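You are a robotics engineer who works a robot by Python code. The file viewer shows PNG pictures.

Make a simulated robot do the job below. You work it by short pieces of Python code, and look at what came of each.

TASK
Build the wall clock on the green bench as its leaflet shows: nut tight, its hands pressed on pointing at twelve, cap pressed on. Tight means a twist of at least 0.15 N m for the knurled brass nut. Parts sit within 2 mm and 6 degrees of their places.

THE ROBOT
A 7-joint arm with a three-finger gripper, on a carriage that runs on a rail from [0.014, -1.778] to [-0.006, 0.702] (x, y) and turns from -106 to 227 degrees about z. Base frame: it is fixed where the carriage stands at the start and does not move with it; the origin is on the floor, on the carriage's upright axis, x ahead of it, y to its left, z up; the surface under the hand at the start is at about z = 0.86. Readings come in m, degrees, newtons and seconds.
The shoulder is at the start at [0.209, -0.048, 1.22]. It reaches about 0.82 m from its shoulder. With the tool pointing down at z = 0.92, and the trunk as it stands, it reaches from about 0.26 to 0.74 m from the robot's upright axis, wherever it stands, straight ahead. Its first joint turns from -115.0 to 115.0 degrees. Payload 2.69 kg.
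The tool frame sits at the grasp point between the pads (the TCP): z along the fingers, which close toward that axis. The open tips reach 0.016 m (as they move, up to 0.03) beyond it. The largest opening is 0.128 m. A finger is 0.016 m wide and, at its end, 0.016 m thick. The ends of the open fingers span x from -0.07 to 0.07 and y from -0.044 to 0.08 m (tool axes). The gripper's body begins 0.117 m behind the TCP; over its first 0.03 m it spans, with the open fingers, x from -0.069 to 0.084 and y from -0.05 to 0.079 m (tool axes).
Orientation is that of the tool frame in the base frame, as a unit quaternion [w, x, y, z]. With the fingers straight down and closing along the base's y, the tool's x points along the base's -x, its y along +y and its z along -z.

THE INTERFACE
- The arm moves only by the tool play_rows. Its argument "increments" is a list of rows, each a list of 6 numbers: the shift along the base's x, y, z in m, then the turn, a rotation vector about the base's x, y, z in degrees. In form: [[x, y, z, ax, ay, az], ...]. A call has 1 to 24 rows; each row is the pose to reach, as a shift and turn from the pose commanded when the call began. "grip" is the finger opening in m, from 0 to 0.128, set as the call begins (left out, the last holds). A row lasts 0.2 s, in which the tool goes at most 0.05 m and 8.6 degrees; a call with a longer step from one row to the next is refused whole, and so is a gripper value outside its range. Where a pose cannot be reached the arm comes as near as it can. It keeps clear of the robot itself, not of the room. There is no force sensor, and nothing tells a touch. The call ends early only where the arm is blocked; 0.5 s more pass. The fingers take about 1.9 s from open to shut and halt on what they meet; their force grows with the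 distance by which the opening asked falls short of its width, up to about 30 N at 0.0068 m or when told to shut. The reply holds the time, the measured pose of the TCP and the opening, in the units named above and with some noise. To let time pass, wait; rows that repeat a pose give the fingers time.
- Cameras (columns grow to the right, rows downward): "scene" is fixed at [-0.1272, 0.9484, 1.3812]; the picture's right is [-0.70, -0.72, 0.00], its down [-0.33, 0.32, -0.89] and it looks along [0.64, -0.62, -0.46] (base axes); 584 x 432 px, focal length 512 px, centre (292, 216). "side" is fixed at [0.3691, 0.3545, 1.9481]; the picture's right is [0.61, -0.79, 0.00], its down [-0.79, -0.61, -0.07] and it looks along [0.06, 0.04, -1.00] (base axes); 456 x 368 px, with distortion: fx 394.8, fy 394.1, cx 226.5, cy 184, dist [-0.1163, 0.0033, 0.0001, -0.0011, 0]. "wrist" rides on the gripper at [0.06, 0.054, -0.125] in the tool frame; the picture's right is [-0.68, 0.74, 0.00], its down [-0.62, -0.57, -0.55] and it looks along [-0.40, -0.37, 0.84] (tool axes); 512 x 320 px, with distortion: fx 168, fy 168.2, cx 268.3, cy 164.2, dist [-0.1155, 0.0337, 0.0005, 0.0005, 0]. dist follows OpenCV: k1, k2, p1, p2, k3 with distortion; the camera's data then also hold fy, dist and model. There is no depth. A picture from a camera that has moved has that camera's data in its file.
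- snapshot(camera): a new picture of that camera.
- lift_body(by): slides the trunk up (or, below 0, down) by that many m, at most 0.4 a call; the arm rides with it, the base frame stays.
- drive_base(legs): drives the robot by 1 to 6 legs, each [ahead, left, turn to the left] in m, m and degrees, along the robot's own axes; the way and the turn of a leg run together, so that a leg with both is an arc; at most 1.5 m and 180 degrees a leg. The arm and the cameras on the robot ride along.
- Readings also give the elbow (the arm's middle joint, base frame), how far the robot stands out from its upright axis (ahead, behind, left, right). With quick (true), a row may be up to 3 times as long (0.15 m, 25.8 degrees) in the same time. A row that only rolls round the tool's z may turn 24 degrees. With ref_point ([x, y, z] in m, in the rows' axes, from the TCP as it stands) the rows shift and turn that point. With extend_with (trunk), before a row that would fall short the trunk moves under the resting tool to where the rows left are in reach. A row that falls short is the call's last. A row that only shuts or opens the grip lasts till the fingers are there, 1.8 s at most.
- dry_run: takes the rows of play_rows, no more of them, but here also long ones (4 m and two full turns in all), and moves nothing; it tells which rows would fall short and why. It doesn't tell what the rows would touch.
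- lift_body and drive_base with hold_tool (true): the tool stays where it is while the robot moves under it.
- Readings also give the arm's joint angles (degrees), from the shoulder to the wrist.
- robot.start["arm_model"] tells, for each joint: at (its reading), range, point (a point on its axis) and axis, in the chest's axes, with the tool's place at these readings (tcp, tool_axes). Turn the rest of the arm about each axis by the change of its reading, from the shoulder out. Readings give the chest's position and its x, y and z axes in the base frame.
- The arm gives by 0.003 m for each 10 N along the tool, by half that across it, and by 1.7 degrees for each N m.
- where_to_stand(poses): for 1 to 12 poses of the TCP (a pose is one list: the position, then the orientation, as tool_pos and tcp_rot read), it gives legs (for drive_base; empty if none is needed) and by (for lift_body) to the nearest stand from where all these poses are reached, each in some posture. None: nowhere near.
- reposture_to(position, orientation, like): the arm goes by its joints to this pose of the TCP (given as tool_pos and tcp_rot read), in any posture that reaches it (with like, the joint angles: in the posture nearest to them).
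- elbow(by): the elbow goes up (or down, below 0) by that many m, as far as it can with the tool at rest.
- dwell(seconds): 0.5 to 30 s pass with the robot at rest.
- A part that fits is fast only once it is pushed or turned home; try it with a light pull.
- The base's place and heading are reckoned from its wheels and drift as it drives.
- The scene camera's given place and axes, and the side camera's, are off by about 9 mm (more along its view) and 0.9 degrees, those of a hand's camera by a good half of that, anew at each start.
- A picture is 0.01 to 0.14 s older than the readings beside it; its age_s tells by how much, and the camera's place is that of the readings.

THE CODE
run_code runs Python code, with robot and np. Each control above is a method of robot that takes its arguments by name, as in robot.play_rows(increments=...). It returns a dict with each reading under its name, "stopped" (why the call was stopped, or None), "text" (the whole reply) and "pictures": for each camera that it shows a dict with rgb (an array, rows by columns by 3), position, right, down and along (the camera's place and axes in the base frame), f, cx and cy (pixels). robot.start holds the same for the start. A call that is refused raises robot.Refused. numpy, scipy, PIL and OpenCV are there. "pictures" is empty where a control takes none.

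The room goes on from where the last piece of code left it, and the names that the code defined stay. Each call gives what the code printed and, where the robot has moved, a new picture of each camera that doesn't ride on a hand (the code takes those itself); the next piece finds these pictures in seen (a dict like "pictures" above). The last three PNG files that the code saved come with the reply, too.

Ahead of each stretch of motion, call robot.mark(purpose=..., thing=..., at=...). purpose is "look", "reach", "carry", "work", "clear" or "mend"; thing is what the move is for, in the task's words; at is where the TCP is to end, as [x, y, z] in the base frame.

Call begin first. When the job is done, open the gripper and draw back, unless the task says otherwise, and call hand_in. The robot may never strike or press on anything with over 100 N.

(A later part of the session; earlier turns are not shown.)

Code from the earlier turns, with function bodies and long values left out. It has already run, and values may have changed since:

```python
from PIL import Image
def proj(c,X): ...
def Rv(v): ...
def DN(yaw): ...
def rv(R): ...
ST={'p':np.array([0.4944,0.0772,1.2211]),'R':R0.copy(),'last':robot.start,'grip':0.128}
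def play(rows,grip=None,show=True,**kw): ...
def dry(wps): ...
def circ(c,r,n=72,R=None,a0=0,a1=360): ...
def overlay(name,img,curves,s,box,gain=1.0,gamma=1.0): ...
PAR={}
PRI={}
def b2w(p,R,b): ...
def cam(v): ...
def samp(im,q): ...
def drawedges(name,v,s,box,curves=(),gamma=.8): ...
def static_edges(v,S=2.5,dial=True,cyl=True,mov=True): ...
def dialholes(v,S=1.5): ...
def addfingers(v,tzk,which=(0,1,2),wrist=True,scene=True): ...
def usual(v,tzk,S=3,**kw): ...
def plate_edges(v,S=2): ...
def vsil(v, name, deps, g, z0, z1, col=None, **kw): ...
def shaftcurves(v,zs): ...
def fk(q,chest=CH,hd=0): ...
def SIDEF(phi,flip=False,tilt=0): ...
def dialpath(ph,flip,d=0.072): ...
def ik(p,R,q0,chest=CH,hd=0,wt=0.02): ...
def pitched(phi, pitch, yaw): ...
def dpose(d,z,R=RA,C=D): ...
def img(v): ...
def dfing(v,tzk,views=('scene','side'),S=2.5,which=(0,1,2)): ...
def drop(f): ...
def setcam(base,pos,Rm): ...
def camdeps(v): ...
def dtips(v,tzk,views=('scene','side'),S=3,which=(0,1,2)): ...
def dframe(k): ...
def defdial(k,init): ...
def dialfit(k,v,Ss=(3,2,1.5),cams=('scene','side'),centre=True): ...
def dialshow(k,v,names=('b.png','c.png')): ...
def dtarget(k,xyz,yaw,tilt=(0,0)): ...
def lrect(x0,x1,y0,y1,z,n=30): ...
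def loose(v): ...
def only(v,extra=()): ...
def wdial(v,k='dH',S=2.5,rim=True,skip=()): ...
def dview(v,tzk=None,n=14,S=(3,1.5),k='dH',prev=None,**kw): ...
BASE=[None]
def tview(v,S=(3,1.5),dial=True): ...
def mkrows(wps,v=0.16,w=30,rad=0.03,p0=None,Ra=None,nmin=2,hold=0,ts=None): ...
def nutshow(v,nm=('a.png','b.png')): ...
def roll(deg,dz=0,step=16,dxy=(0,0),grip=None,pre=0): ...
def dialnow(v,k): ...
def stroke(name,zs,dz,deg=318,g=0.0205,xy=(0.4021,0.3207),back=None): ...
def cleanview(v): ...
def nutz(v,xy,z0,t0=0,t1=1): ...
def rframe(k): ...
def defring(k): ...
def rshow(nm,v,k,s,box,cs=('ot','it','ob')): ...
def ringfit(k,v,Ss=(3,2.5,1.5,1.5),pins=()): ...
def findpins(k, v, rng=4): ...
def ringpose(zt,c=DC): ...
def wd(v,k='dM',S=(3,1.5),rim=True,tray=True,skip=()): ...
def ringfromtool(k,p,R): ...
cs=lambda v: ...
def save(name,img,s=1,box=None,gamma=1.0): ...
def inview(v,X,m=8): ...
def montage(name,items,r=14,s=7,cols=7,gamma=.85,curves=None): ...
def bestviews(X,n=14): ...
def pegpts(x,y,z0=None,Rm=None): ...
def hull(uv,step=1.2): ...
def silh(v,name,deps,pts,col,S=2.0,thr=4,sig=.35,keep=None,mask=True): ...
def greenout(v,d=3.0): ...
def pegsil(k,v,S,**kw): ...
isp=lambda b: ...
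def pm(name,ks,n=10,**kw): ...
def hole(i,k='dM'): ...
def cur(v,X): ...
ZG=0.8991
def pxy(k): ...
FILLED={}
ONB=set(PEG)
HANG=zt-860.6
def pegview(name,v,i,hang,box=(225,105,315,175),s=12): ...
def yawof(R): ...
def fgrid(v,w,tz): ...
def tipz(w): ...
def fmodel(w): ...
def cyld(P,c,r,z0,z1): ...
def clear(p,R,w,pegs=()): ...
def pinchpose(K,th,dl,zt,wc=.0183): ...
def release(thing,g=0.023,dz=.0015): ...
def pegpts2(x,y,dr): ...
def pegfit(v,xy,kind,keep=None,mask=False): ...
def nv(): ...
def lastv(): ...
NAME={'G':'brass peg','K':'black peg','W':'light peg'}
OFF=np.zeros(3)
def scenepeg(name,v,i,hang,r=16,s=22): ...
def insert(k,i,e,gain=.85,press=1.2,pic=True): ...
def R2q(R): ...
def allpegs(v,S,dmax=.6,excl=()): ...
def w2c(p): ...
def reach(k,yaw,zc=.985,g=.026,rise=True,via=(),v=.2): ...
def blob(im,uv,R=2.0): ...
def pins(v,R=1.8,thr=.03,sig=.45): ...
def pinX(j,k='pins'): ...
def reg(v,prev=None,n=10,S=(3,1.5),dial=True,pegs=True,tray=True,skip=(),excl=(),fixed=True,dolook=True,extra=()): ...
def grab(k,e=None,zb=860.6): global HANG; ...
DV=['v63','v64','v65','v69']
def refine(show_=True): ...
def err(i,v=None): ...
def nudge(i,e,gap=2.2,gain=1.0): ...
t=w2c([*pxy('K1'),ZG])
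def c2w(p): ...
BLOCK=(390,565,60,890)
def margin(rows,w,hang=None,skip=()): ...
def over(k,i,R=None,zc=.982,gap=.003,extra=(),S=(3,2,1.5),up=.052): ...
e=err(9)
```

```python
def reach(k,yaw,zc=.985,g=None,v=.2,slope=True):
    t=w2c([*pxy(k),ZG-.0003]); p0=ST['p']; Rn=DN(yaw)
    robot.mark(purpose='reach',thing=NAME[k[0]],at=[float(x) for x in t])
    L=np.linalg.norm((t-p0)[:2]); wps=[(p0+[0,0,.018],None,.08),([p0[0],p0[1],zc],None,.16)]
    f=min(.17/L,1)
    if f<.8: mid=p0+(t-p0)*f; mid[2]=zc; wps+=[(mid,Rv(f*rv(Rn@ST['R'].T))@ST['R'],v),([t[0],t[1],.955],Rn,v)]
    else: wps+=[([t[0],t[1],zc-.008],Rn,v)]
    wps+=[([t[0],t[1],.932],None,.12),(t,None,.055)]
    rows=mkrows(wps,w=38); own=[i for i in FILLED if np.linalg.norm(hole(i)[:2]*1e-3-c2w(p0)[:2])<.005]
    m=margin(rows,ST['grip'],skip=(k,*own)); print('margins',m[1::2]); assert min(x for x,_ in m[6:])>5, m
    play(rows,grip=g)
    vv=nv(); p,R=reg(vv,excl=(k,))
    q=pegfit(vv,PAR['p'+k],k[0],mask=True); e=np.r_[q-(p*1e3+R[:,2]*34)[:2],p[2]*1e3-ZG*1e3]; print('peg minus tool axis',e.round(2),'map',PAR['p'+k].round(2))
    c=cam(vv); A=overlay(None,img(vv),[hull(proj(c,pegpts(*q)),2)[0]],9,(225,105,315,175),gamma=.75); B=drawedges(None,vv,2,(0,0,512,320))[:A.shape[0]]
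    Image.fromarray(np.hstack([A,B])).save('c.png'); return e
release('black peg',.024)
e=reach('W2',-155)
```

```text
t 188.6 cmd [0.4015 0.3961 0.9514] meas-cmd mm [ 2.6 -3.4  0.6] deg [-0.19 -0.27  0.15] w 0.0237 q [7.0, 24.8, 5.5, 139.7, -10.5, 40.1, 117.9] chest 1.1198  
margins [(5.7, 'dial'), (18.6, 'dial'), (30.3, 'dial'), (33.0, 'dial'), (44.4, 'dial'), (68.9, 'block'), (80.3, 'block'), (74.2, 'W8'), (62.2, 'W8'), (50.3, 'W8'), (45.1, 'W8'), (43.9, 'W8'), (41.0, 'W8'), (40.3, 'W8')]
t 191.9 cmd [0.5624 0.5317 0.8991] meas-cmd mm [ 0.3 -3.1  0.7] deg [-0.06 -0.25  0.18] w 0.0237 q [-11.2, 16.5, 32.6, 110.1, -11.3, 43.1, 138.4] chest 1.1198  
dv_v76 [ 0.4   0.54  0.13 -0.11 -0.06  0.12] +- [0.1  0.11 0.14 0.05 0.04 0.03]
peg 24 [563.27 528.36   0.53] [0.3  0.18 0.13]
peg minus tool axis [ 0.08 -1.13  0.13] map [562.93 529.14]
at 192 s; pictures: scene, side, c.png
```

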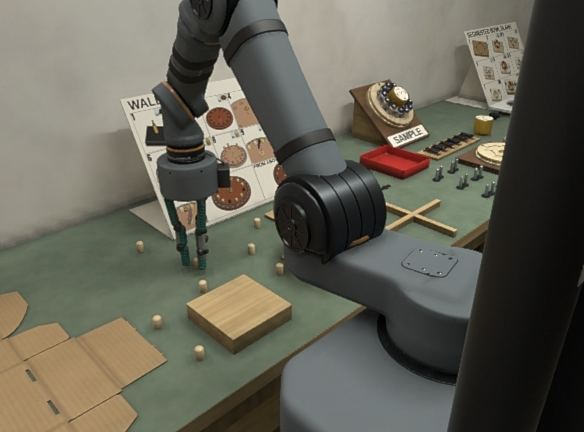

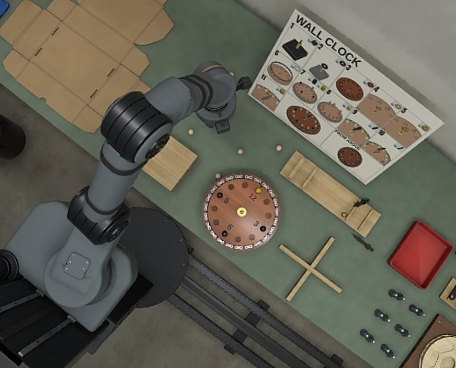

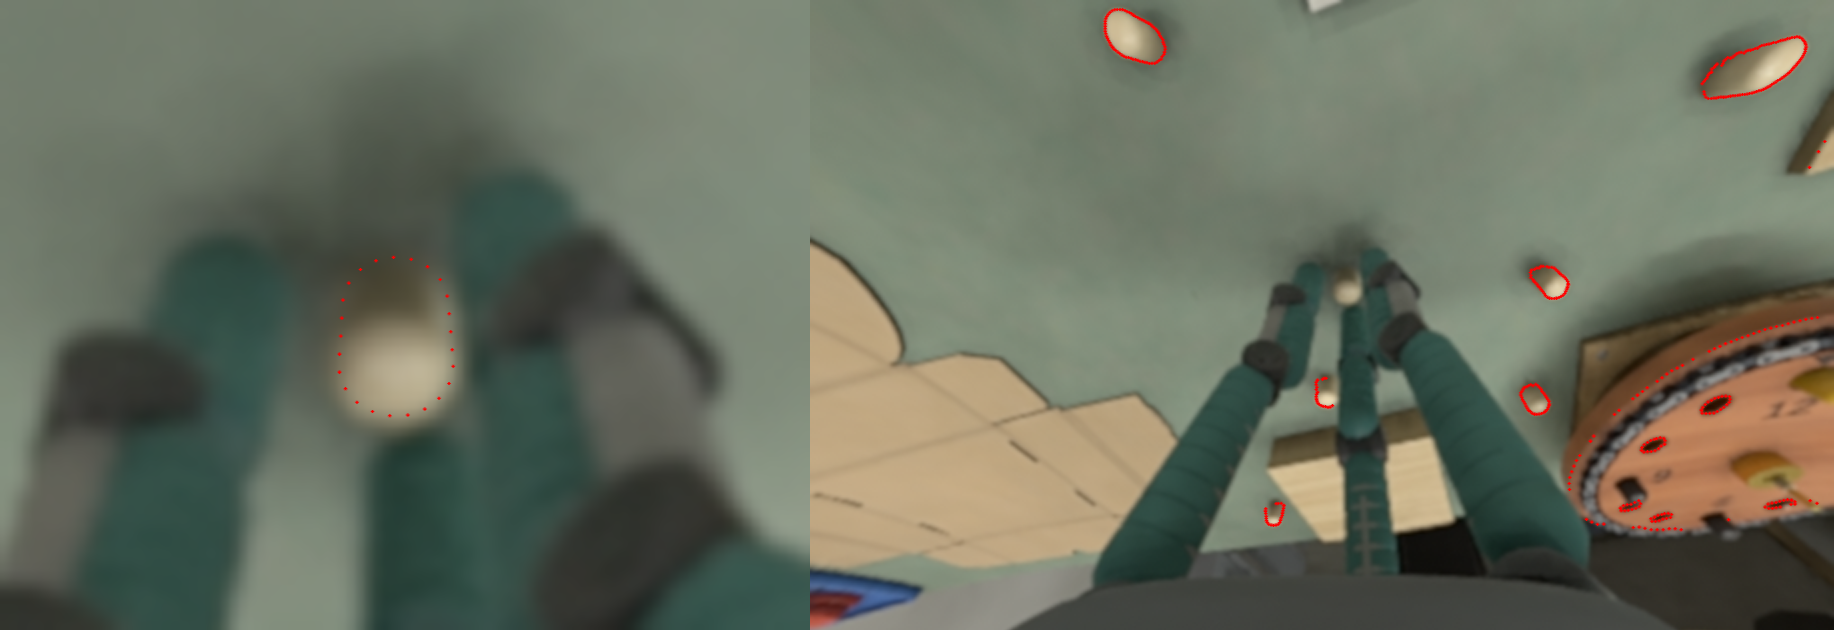

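```python
grab('W2')
e=over('W2',10,DN(-170)); refine(); e=err(10); print(e.round(2))
```

```text
t 192.7 cmd [0.5624 0.5317 0.8991] meas-cmd mm [ 0.3 -3.2  0.7] deg [-0.06 -0.25  0.18] w 0.0136 q [-11.2, 16.5, 32.6, 110.1, -11.3, 43.0, 138.4] chest 1.1198  
dv_v77 [-0.04  0.06 -0.19 -0.05 -0.07  0.12] +- [0.1  0.11 0.14 0.05 0.04 0.03]
hang 38.47 w 0.0136
margins [(45.9, 'W8'), (49.0, 'W8'), (58.9, 'W8'), (76.9, 'W8'), (89.8, 'W8'), (80.9, 'W3'), (57.9, 'dial'), (31.8, 'dial'), (27.0, 'dial'), (20.0, 'h9'), (11.4, 'h9'), (4.6, 'dial'), (2.0, 'dial')]
t 195.6 cmd [0.4364 0.3859 0.9613] meas-cmd mm [-0.4 -4.2 -1. ] deg [-0.2  -0.36 -0.02] w 0.0131 q [5.4, 25.6, 9.9, 130.1, -11.9, 46.1, 126.8] chest 1.1196  
dv_v78 [-0.33 -0.61 -0.07  0.02 -0.08 -0.15] +- [0.12 0.11 0.15 0.08 0.09 0.04]
  pins 23 [-0.05  0.11] [0.18 0.27]
err [-0.45 -0.73  3.23]
dM [401.77 321.78 919.49  -0.09   0.07  -0.24] +- [0.1  0.11 0.05 0.04 0.04 0.04]
pins [401.82 322.33 920.46  92.74   6.06] +- [0.1  0.12 0.12 0.04 0.04]
B2 [ 0.6  -3.15 -0.1  -0.04 -0.05  0.11] +- [0.46 0.43 0.38 0.08 0.09 0.09]
[-0.46 -0.76  3.21]
at 196 s; pictures: scene, side, a.png
```

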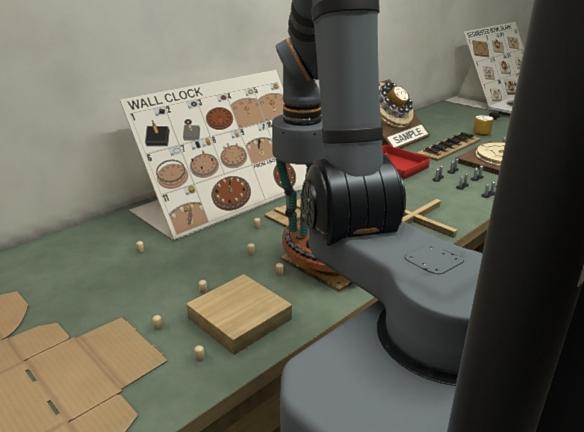

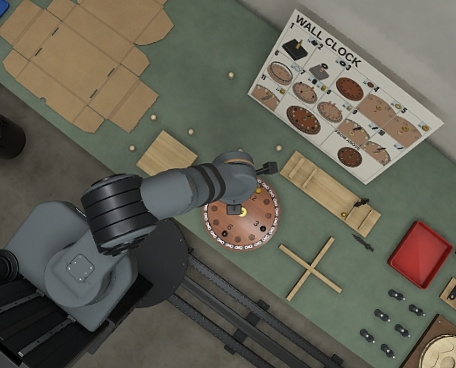

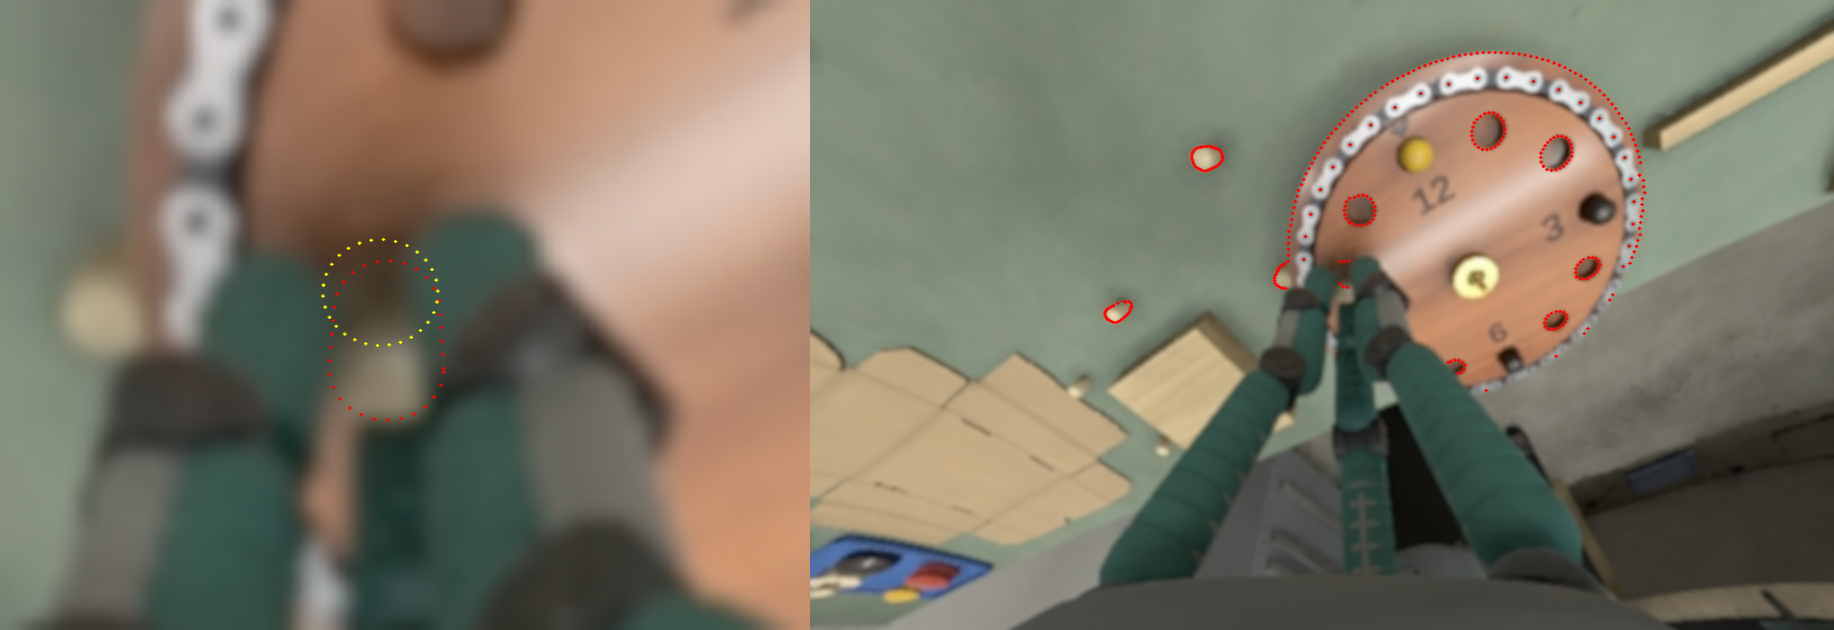

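```python
e2=insert('W2',10,e,gain=.85,press=.8)
```

```text
t 196.8 cmd [0.4368 0.3865 0.9503] meas-cmd mm [ 0.5 -4.2  0.6] deg [-0.21 -0.25 -0.02] w 0.0131 q [4.9, 25.9, 11.7, 130.6, -11.4, 43.5, 128.0] chest 1.1197  
dv_v79 [-0.   -0.02  1.01  0.04 -0.09 -0.16] +- [0.1  0.1  0.15 0.07 0.09 0.04]
  pins 24 [-0.01  0.06] [0.14 0.19]
peg bottom [437.69 383.37 912.78] err [ 0.22  0.32 -6.72]
at 197 s; pictures: scene, side, b.png
```

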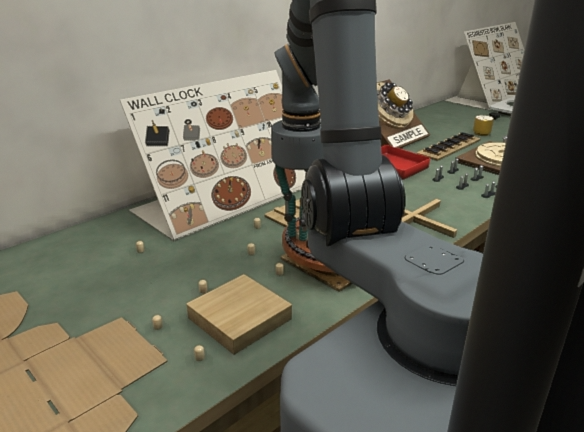

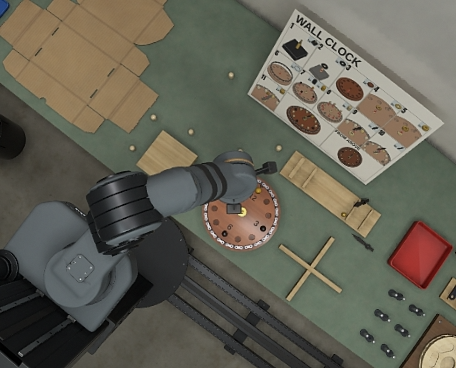

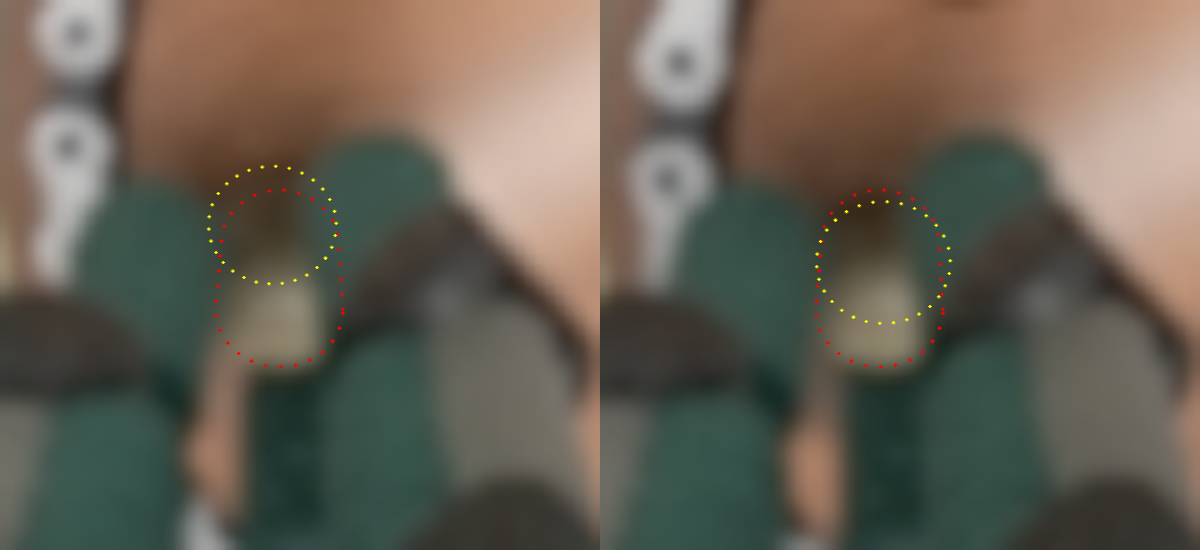

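```python
def release(thing,g=0.021,up=.022):
    p0=ST['p'].copy(); robot.mark(purpose='clear',thing=thing,at=[float(x) for x in p0+[0,0,up]])
    play([(p0+[0,0,.001],ST['R'])]*2+mkrows([(p0+[0,0,up],None,.08)],p0=p0+[0,0,.001]),grip=g)
def reach(k,yaw,zc=.985,g=.027,v=.2):
    t=w2c([*pxy(k),ZG-.0003]); p0=ST['p']; Rn=DN(yaw)
    robot.mark(purpose='reach',thing=NAME[k[0]],at=[float(x) for x in t])
    L=np.linalg.norm((t-p0)[:2]); wps=[]
    def pt(f): m=p0+(t-p0)*f; m[2]=zc; return (m,Rv(f*rv(Rn@ST['R'].T))@ST['R'],v)
    wps=[pt(.015/L)]; f=min(.17/L,1)
    if f<.8: wps+=[pt(f),([t[0],t[1],.955],Rn,v)]
    else: wps+=[([t[0],t[1],zc-.008],Rn,v)]
    wps+=[([t[0],t[1],.932],None,.12),(t,None,.055)]
    rows=mkrows(wps,w=38)
    m=margin(rows,g,skip=(k,)); print('margins',m[1::2]); assert min(x for x,_ in m)>5, m
    play(rows,grip=g)
    vv=nv(); p,R=reg(vv,excl=(k,))
    q=pegfit(vv,PAR['p'+k],k[0],mask=True); e=np.r_[q-(p*1e3+R[:,2]*34)[:2],p[2]*1e3-ZG*1e3]; print('peg minus tool axis',e.round(2),'map',PAR['p'+k].round(2))
    c=cam(vv); A=overlay(None,img(vv),[hull(proj(c,pegpts(*q)),2)[0]],9,(225,105,315,175),gamma=.75); B=drawedges(None,vv,2,(0,0,512,320))[:A.shape[0]]
    Image.fromarray(np.hstack([A,B])).save('c.png'); return e
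release('light peg')
e=reach('W1',-122)
```

```text
t 198.5 cmd [0.4368 0.3865 0.9723] meas-cmd mm [ 0.6 -2.4 -0.1] deg [-0.21 -0.25 -0.02] w 0.02 q [5.3, 25.4, 8.5, 128.5, -13.1, 49.7, 126.4] chest 1.1196  
margins [(14.5, 'h10'), (22.4, 'h10'), (40.9, 'dial'), (65.4, 'dial'), (79.1, 'W3'), (91.4, 'W3'), (110.3, 'W3'), (128.5, 'W8'), (148.2, 'W8'), (161.2, 'W8'), (162.8, 'W8'), (160.1, 'W8'), (157.4, 'W8'), (155.9, 'W8'), (155.5, 'W8')]
t 201.8 cmd [0.6903 0.5781 0.899 ] meas-cmd mm [ 0.7 -3.3  0.7] deg [-0.14 -0.21  0.15] w 0.0266 q [-5.5, 2.0, 55.1, 62.3, -20.6, 73.4, 105.0] chest 1.1195  
dv_v80 [ 0.57  0.1   0.61 -0.13 -0.19  0.07] +- [0.49 0.45 0.43 0.09 0.13 0.1 ]
peg 29 [692.49 576.2    0.39] [0.32 0.16 0.14]
peg minus tool axis [1.07 0.8  0.61] map [690.9  575.51]
at 202 s; pictures: scene, side, c.png
```

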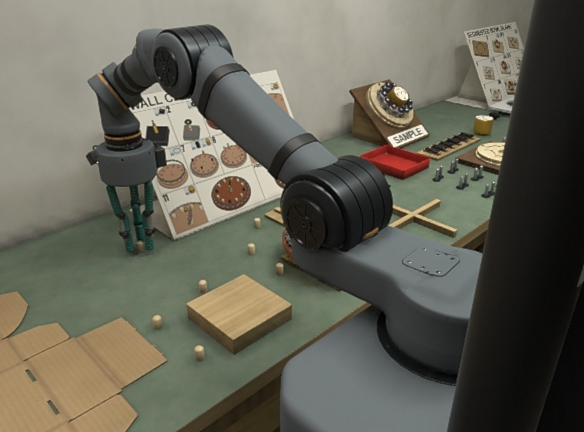

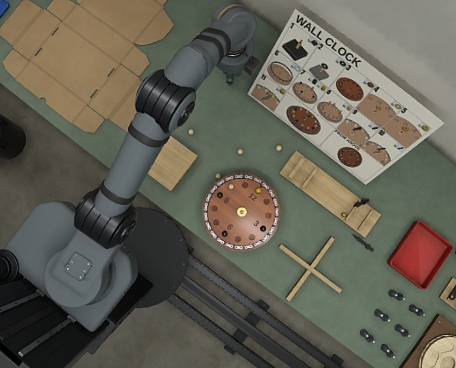

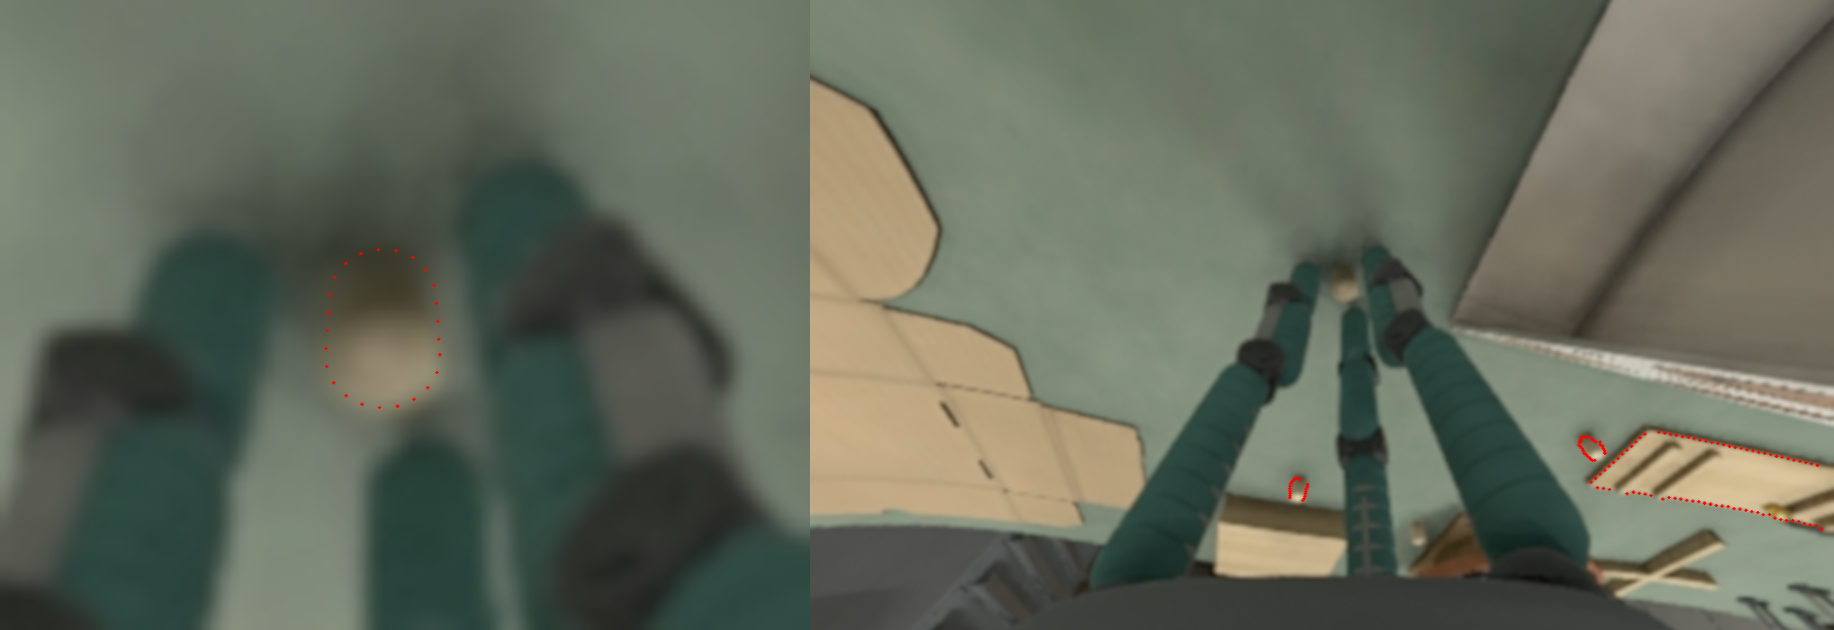

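```python
grab('W1',e*.8)
e=over('W1',11,DN(-120)); refine(); e=err(11); print(e.round(2))
```

```text
t 203.0 cmd [0.6908 0.5785 0.899 ] meas-cmd mm [ 0.1 -3.7  0.9] deg [-0.09 -0.31  0.15] w 0.0141 q [-5.5, 2.0, 55.1, 62.3, -20.6, 73.4, 105.0] chest 1.1195  
dv_v81 [ 0.11 -0.28  0.54 -0.09 -0.19  0.06] +- [0.49 0.45 0.43 0.09 0.13 0.1 ]
hang 39.08 w 0.0141
margins [(162.7, 'W8'), (166.2, 'W8'), (166.5, 'W8'), (154.9, 'W8'), (135.1, 'W3'), (106.6, 'W3'), (86.6, 'W3'), (70.8, 'W3'), (57.1, 'dial'), (33.6, 'dial'), (26.8, 'dial'), (21.2, 'dial'), (11.8, 'dial'), (4.7, 'dial'), (2.0, 'dial')]
t 206.3 cmd [0.4623 0.36   0.9619] meas-cmd mm [ 1.  -4.2 -0.7] deg [ 0.13 -0.45  0.16] w 0.0141 q [15.5, 12.1, 14.1, 123.4, -12.5, 49.2, 79.0] chest 1.1194  
dv_v82 [-0.    0.63  0.58  0.21 -0.32  0.3 ] +- [0.11 0.1  0.13 0.04 0.06 0.02]
  pins 17 [-0.12  0.11] [0.15 0.14]
err [0.04 0.64 3.88]
dM [401.96 321.89 919.47  -0.1    0.09  -0.24] +- [0.08 0.1  0.05 0.04 0.04 0.03]
pins [402.   322.43 920.4   92.75   6.04] +- [0.09 0.1  0.11 0.04 0.03]
B2 [ 0.67 -2.84  0.05 -0.02 -0.1   0.17] +- [0.42 0.38 0.34 0.08 0.08 0.08]
[-0.03  0.59  3.81]
at 206 s; pictures: scene, side, a.png
```

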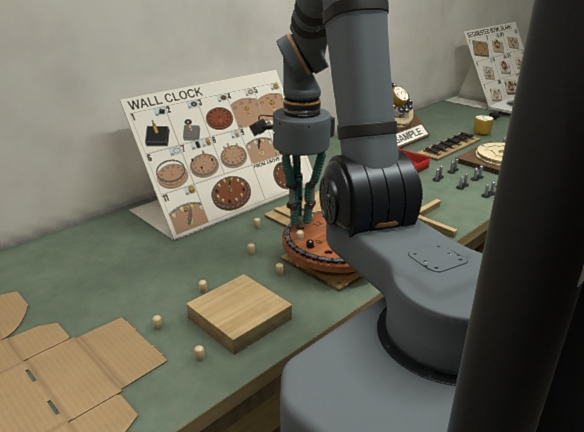

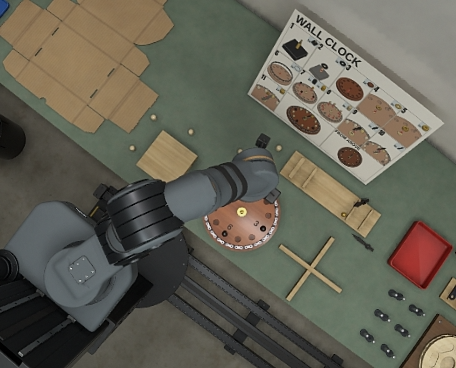

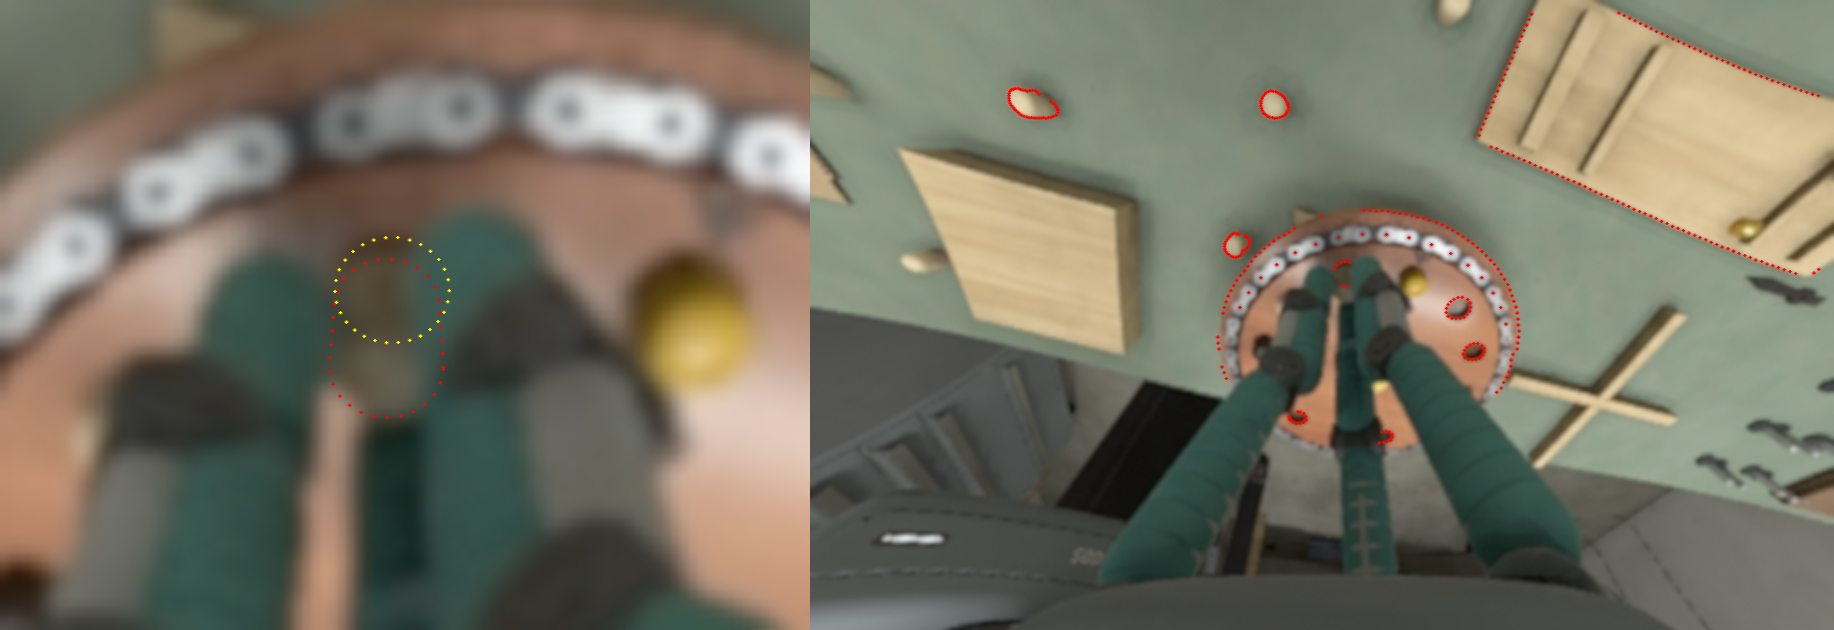

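```python
def topedge(v):
    im=np.asarray(img(v),np.float32); ys=np.arange(146,158,.125); pr=samp(im,np.stack([np.full_like(ys,268.5),ys],1)[:,None])[:,0]
    g=pr[:,0]-.5*pr[:,1]; d=g[:-12]-g[12:]; return float(ys[6:-6][d.argmax()])
def ins(k,i,e):
    v0=lastv(); e2=insert(k,i,e,gain=.85,press=.8); s=topedge(lastv())-topedge(v0); print('slip px',round(s,2))
    assert e2[2]<-5.9 and abs(s)<.7; return e2
print(topedge('v78'),topedge('v79'),topedge('v82'))
ins('W1',11,e); release('light peg',.022)
e=reach('W8',-100)
```

```text
151.25 151.25 151.125
t 207.6 cmd [0.4623 0.3595 0.9502] meas-cmd mm [ 1.1 -2.8 -0. ] deg [-0.08 -0.31  0.16] w 0.0141 q [15.2, 12.5, 15.6, 124.3, -11.7, 46.1, 79.8] chest 1.1194  
dv_v83 [-0.04  0.52  0.92  0.06 -0.38 -0.  ] +- [0.1  0.1  0.12 0.06 0.06 0.02]
  pins 19 [-0.13  0.19] [0.15 0.17]
peg bottom [463.61 357.21 912.22] err [ 0.09  0.13 -7.26]
slip px -0.12
t 209.1 cmd [0.4623 0.3595 0.9722] meas-cmd mm [ 0.3 -2.   0.7] deg [-0.03 -0.41  0.16] w 0.0213 q [15.5, 12.1, 12.6, 122.4, -13.3, 51.9, 78.3] chest 1.1194  
margins [(14.4, 'h11'), (19.0, 'h10'), (27.7, 'h10'), (46.3, 'dial'), (63.5, 'block'), (60.5, 'block'), (52.8, 'block'), (37.6, 'block'), (25.8, 'block'), (22.7, 'block'), (21.0, 'block'), (19.0, 'block'), (18.8, 'block')]
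t 212.1 cmd [0.4939 0.5674 0.899 ] meas-cmd mm [ 0.7 -4.   0. ] deg [ 0.25  0.06 -0.14] w 0.0269 q [-7.8, 5.8, 23.3, 129.5, -7.7, 31.4, 93.8] chest 1.1194  
dv_v84 [ 1.07 -0.71 -0.41  0.25 -0.04 -0.29] +- [0.18 0.17 0.18 0.04 0.06 0.03]
peg 37 [495.02 564.5    0.29] [0.25 0.2  0.12]
peg minus tool axis [-0.51  0.43 -0.41] map [494.57 564.74]
at 212 s; pictures: scene, side, b.png, c.png
```

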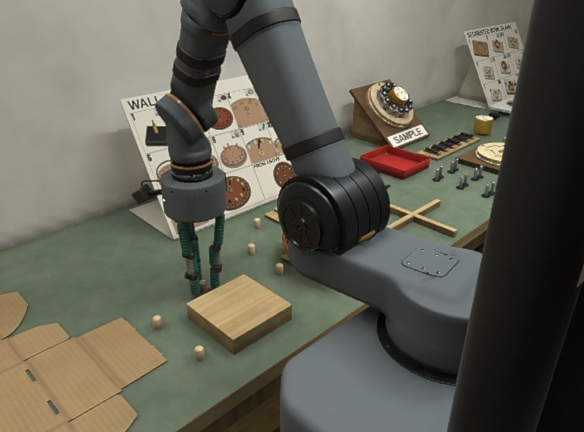

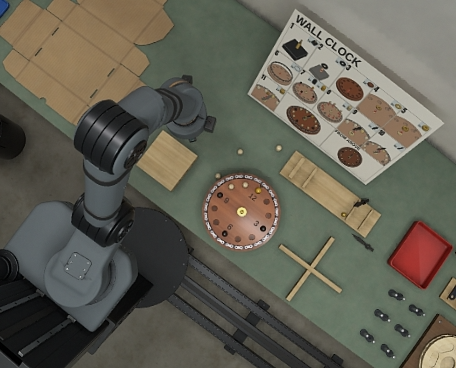

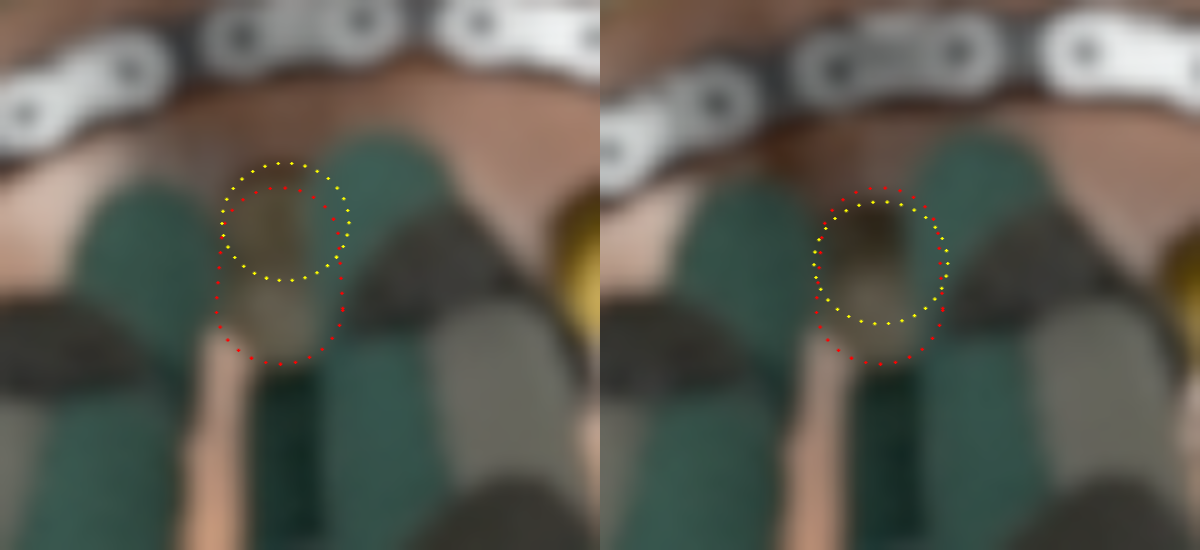

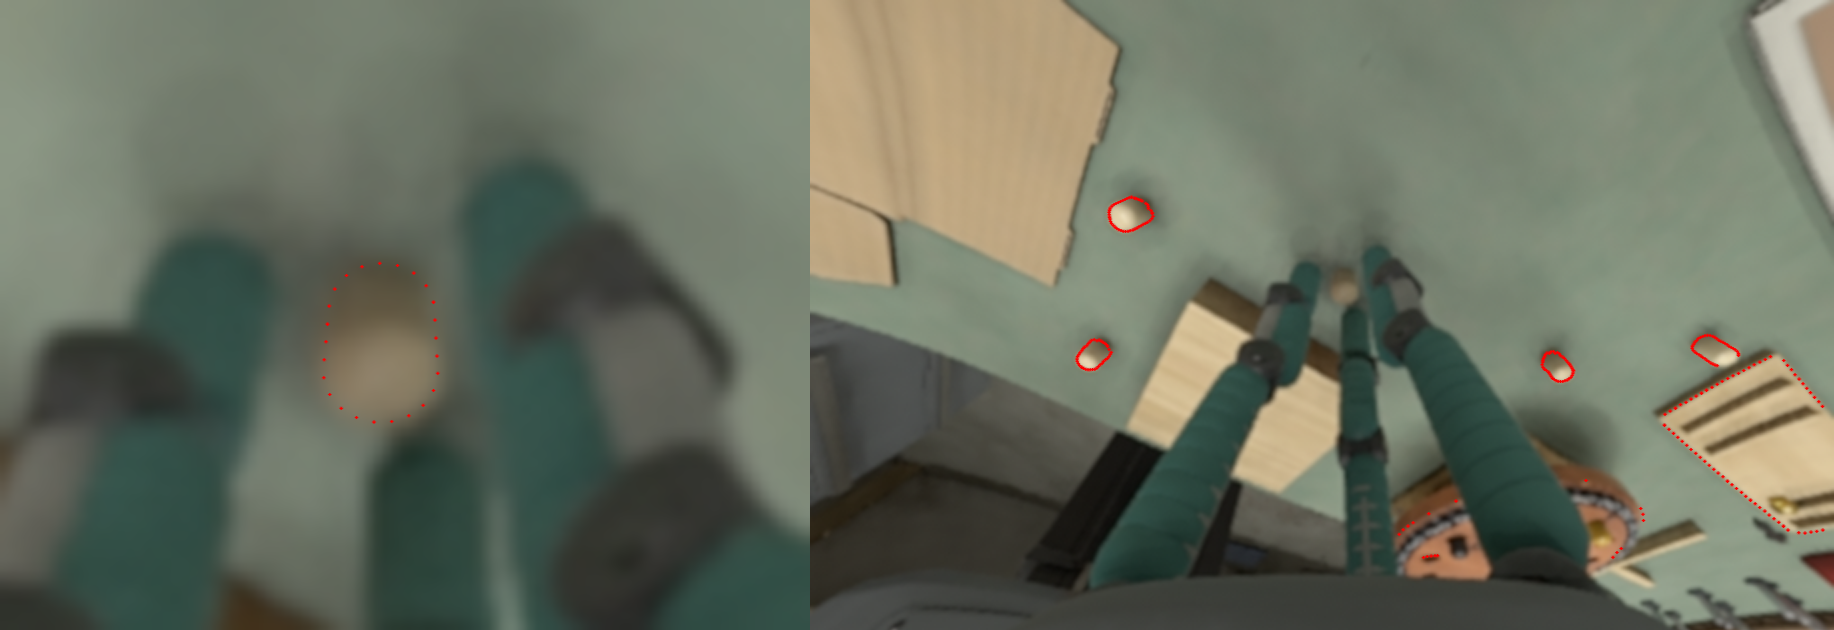

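```python
grab('W8',e)
e=over('W8',5,DN(-70)); refine(); e=err(5); print(e.round(2))
```

```text
t 213.3 cmd [0.4939 0.5674 0.899 ] meas-cmd mm [ 0.6 -3.9  0.1] deg [ 0.24 -0.1  -0.14] w 0.0135 q [-7.8, 5.8, 23.3, 129.5, -7.7, 31.4, 93.8] chest 1.1194  
dv_v85 [ 0.82 -0.42 -0.2   0.23 -0.07 -0.28] +- [0.18 0.18 0.19 0.05 0.07 0.03]
hang 38.2 w 0.0135
margins [(23.5, 'block'), (26.9, 'block'), (32.3, 'block'), (36.4, 'block'), (38.2, 'block'), (42.0, 'dial'), (26.3, 'dial'), (15.7, 'h9'), (24.2, 'h9'), (19.9, 'shaft'), (19.7, 'h6'), (21.2, 'h6'), (11.9, 'dial'), (4.7, 'dial'), (2.0, 'dial')]
t 216.6 cmd [0.339  0.2897 0.961 ] meas-cmd mm [ 0.7 -3.3 -1. ] deg [ 0.31 -0.36  0.11] w 0.013 q [40.4, 1.1, 3.0, 140.0, -10.4, 42.9, 16.7] chest 1.12  
dv_v86 [-0.37  0.76 -0.7   0.18 -0.02  0.09] +- [0.08 0.08 0.14 0.04 0.04 0.02]
  pins 27 [ 0.04 -0.13] [0.2  0.18]
err [-0.49  0.76  2.6 ]
dM [401.96 321.89 919.48  -0.11   0.08  -0.26] +- [0.08 0.09 0.05 0.04 0.04 0.03]
pins [401.99 322.39 920.38  92.75   6.03] +- [0.08 0.1  0.1  0.04 0.03]
B2 [ 0.62 -2.71  0.05  0.02 -0.12  0.16] +- [0.39 0.35 0.32 0.07 0.07 0.08]
[-0.49  0.73  2.56]
at 217 s; pictures: scene, side, a.png
```

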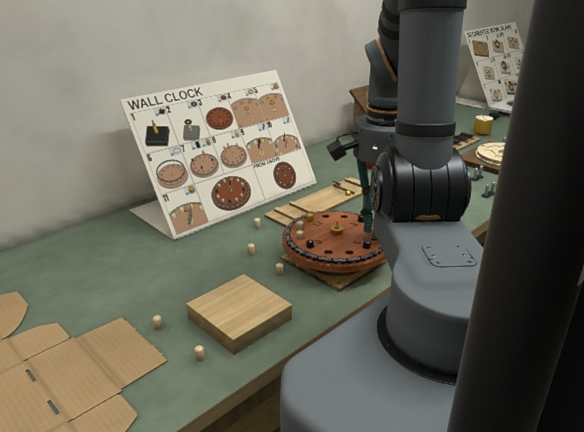

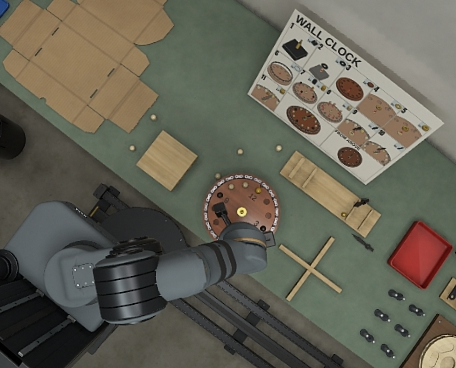

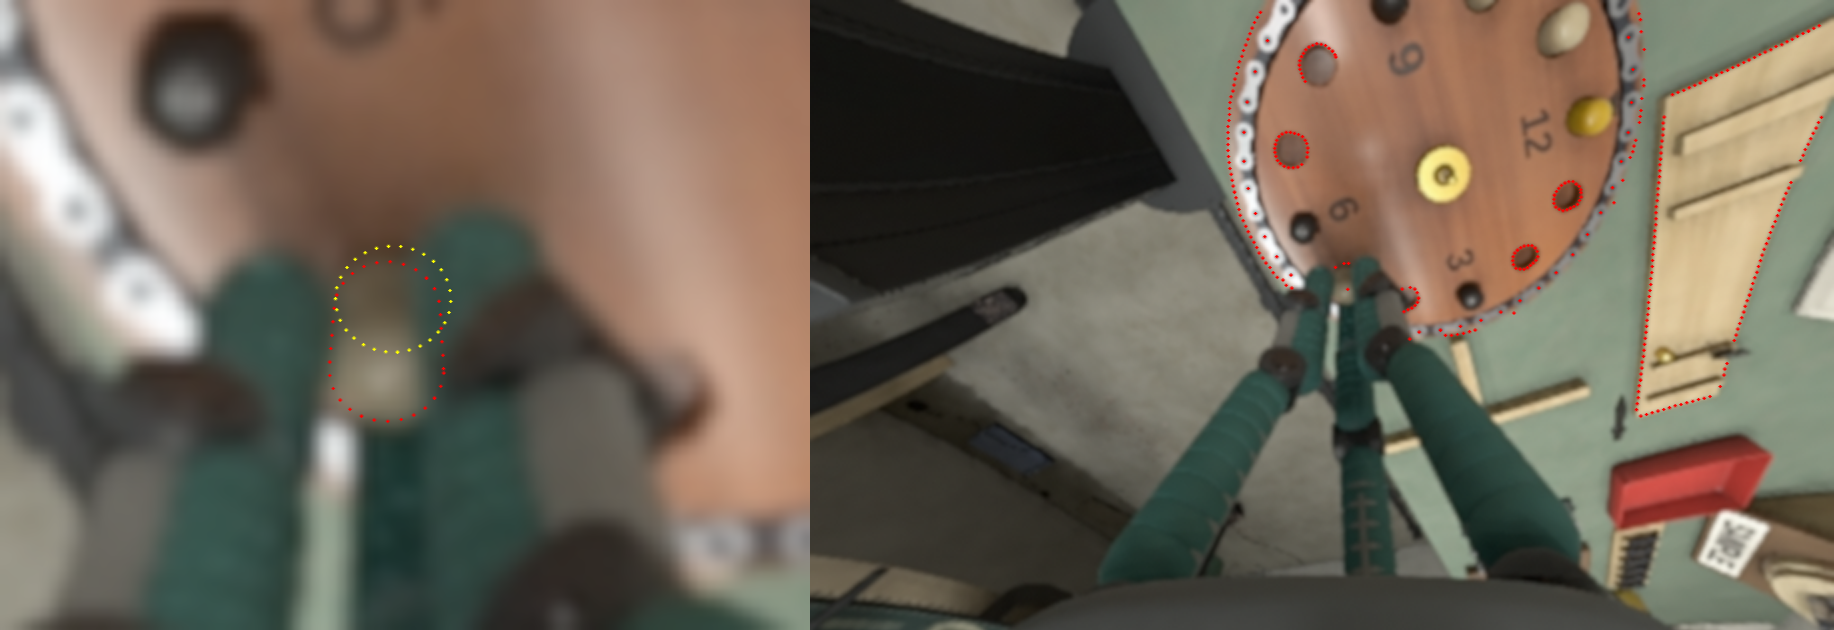

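```python
ins('W8',5,e); release('light peg',.022)
e=reach('W3',-55,zc=.99)
```

```text
t 217.8 cmd [0.3394 0.2891 0.9507] meas-cmd mm [-0.2 -1.7  0.3] deg [ 0.24 -0.45  0.11] w 0.013 q [40.3, 1.4, 4.7, 141.0, -9.5, 39.8, 17.3] chest 1.12  
dv_v87 [-0.28  0.57  0.4   0.15 -0.    0.09] +- [0.07 0.08 0.13 0.04 0.04 0.02]
  pins 25 [-0.06 -0.1 ] [0.21 0.18]
peg bottom [340.35 286.77 912.63] err [-0.04  0.05 -6.86]
slip px 0.0
t 219.6 cmd [0.3394 0.2891 0.9727] meas-cmd mm [ 0.7 -3.1 -1.2] deg [ 0.31 -0.36  0.11] w 0.0216 q [40.6, 1.0, 1.3, 138.3, -11.6, 46.8, 15.5] chest 1.12  
margins [(16.0, 'h5'), (13.3, 'shaft'), (14.6, 'shaft'), (17.5, 'shaft'), (26.8, 'h10'), (21.9, 'h11'), (29.0, 'dial'), (38.6, 'dial'), (42.8, 'dial'), (39.8, 'dial'), (37.6, 'dial'), (37.3, 'dial'), (37.3, 'dial')]
t 222.5 cmd [0.532  0.4253 0.8989] meas-cmd mm [-0.1 -2.9 -1.2] deg [ 0.46 -0.11 -0.18] w 0.0262 q [16.6, -5.1, 29.8, 116.4, -9.1, 39.1, 32.7] chest 1.12  
dv_v88 [-1.    0.81 -0.36  0.29 -0.15 -0.24] +- [0.23 0.15 0.26 0.08 0.06 0.06]
  pins 5 [-0.45  0.4 ] [0.1 0.1]
peg 25 [533.32 423.72   0.27] [0.24 0.23 0.15]
peg minus tool axis [ 1.32 -0.1  -0.37] map [533.04 422.93]
at 223 s; pictures: scene, side, b.png, c.png
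```

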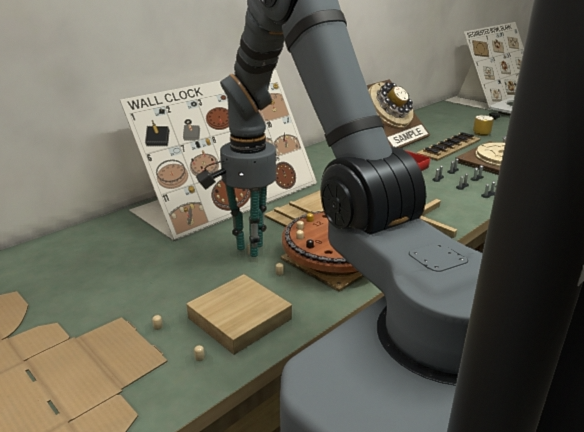

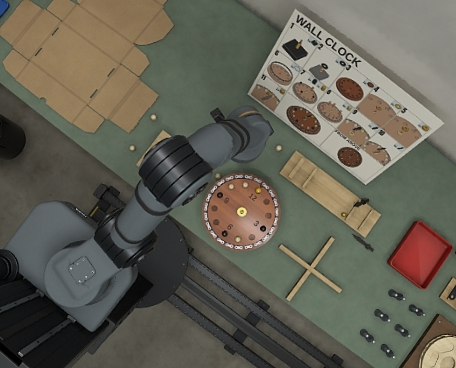

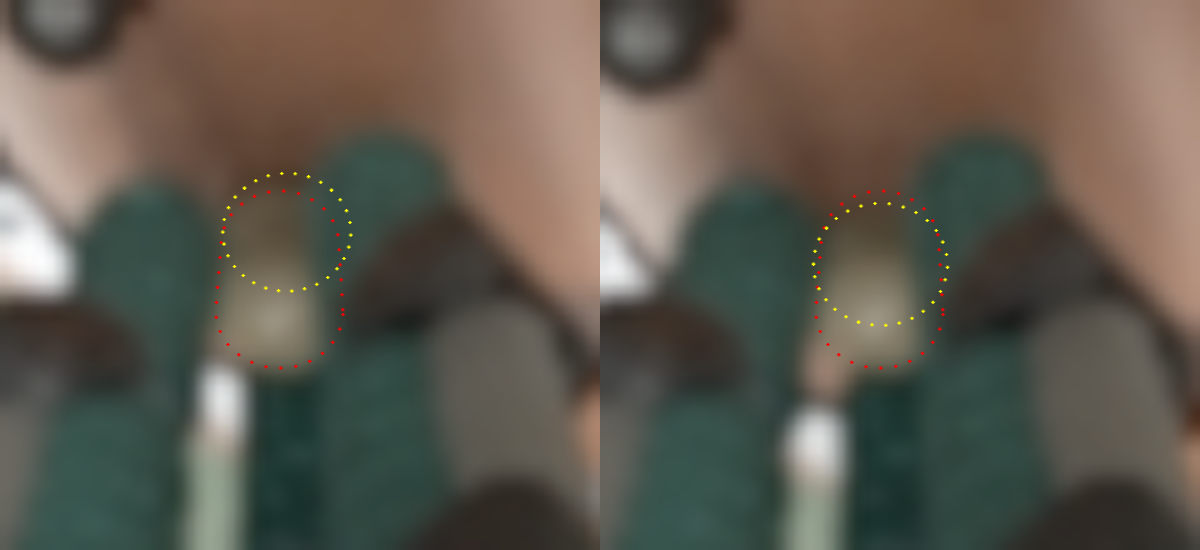

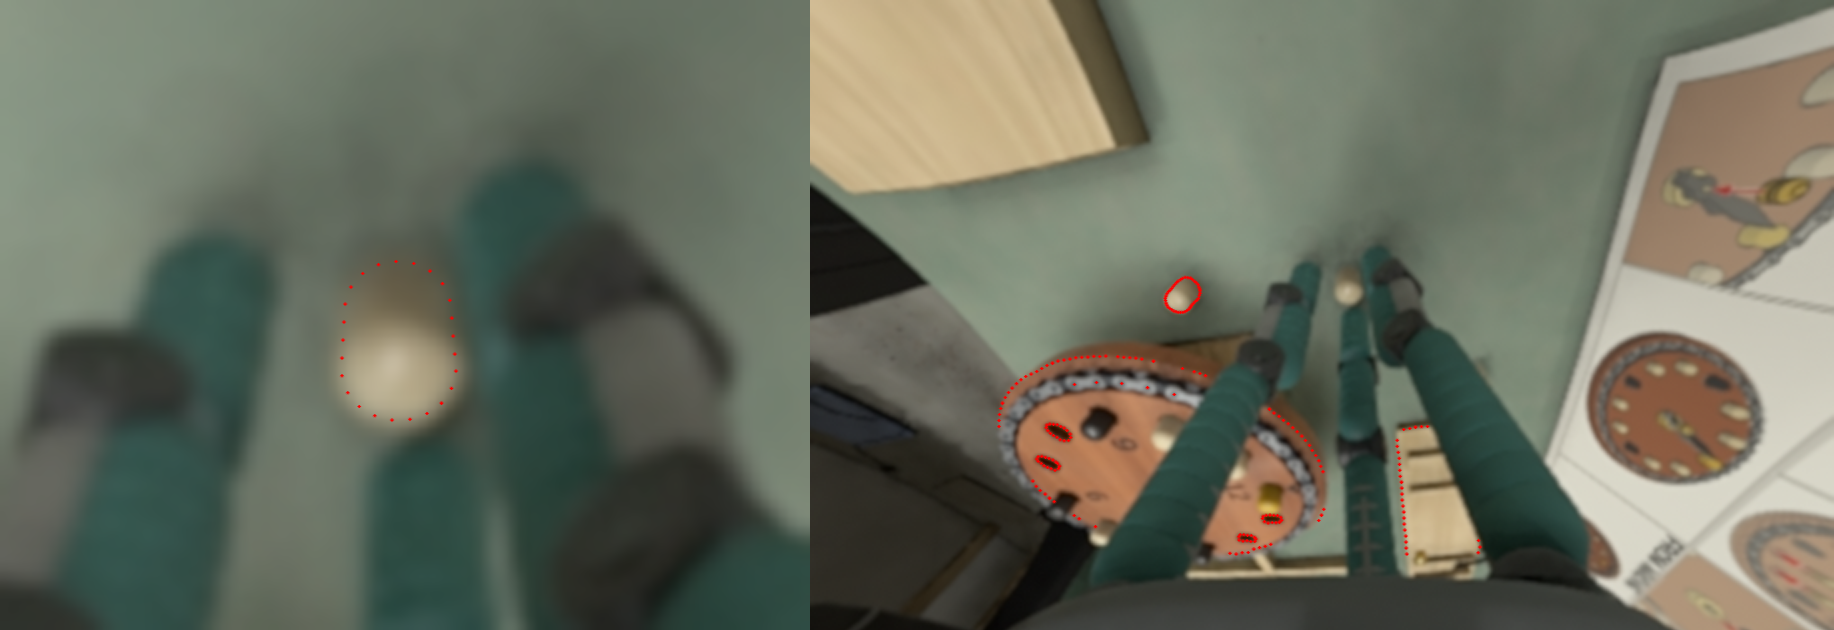

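```python
grab('W3',e)
e=over('W3',4,DN(-42),zc=.988); refine(); e=err(4); print(e.round(2))
```

```text
t 223.7 cmd [0.5329 0.4252 0.8989] meas-cmd mm [ 0.  -2.9 -1.5] deg [ 0.46 -0.11 -0.18] w 0.0135 q [16.6, -5.1, 30.0, 116.0, -9.2, 39.4, 32.7] chest 1.12  
dv_v89 [-0.82  0.3  -0.98  0.25 -0.22 -0.21] +- [0.2  0.14 0.21 0.08 0.06 0.06]
  pins 6 [-0.35  0.4 ] [0.2  0.09]
hang 37.83 w 0.0135
margins [(40.6, 'dial'), (42.8, 'dial'), (42.3, 'dial'), (31.2, 'dial'), (22.5, 'dial'), (20.2, 'h11'), (23.3, 'shaft'), (14.2, 'shaft'), (28.4, 'h3'), (27.1, 'h3'), (21.0, 'h5'), (11.5, 'dial'), (4.6, 'dial'), (2.0, 'dial')]
t 226.8 cmd [0.3649 0.2635 0.9608] meas-cmd mm [ 0.  -2.9  0.4] deg [ 0.32 -0.12 -0.2 ] w 0.0135 q [44.6, -5.2, 9.2, 131.3, -11.4, 46.1, -9.8] chest 1.1201  
dv_v90 [-0.18  0.57  0.36  0.21  0.02 -0.18] +- [0.09 0.1  0.15 0.06 0.05 0.03]
  pins 27 [-0.02 -0.11] [0.18 0.22]
err [-0.32  0.61  3.66]
dM [401.97 321.86 919.49  -0.1    0.07  -0.28] +- [0.08 0.09 0.05 0.04 0.04 0.03]
pins [402.01 322.36 920.38  92.74   6.01] +- [0.08 0.09 0.1  0.04 0.03]
B2 [ 0.69 -2.67  0.18  0.05 -0.11  0.13] +- [0.37 0.33 0.31 0.06 0.07 0.07]
[-0.3   0.61  3.64]
at 227 s; pictures: scene, side, a.png
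```

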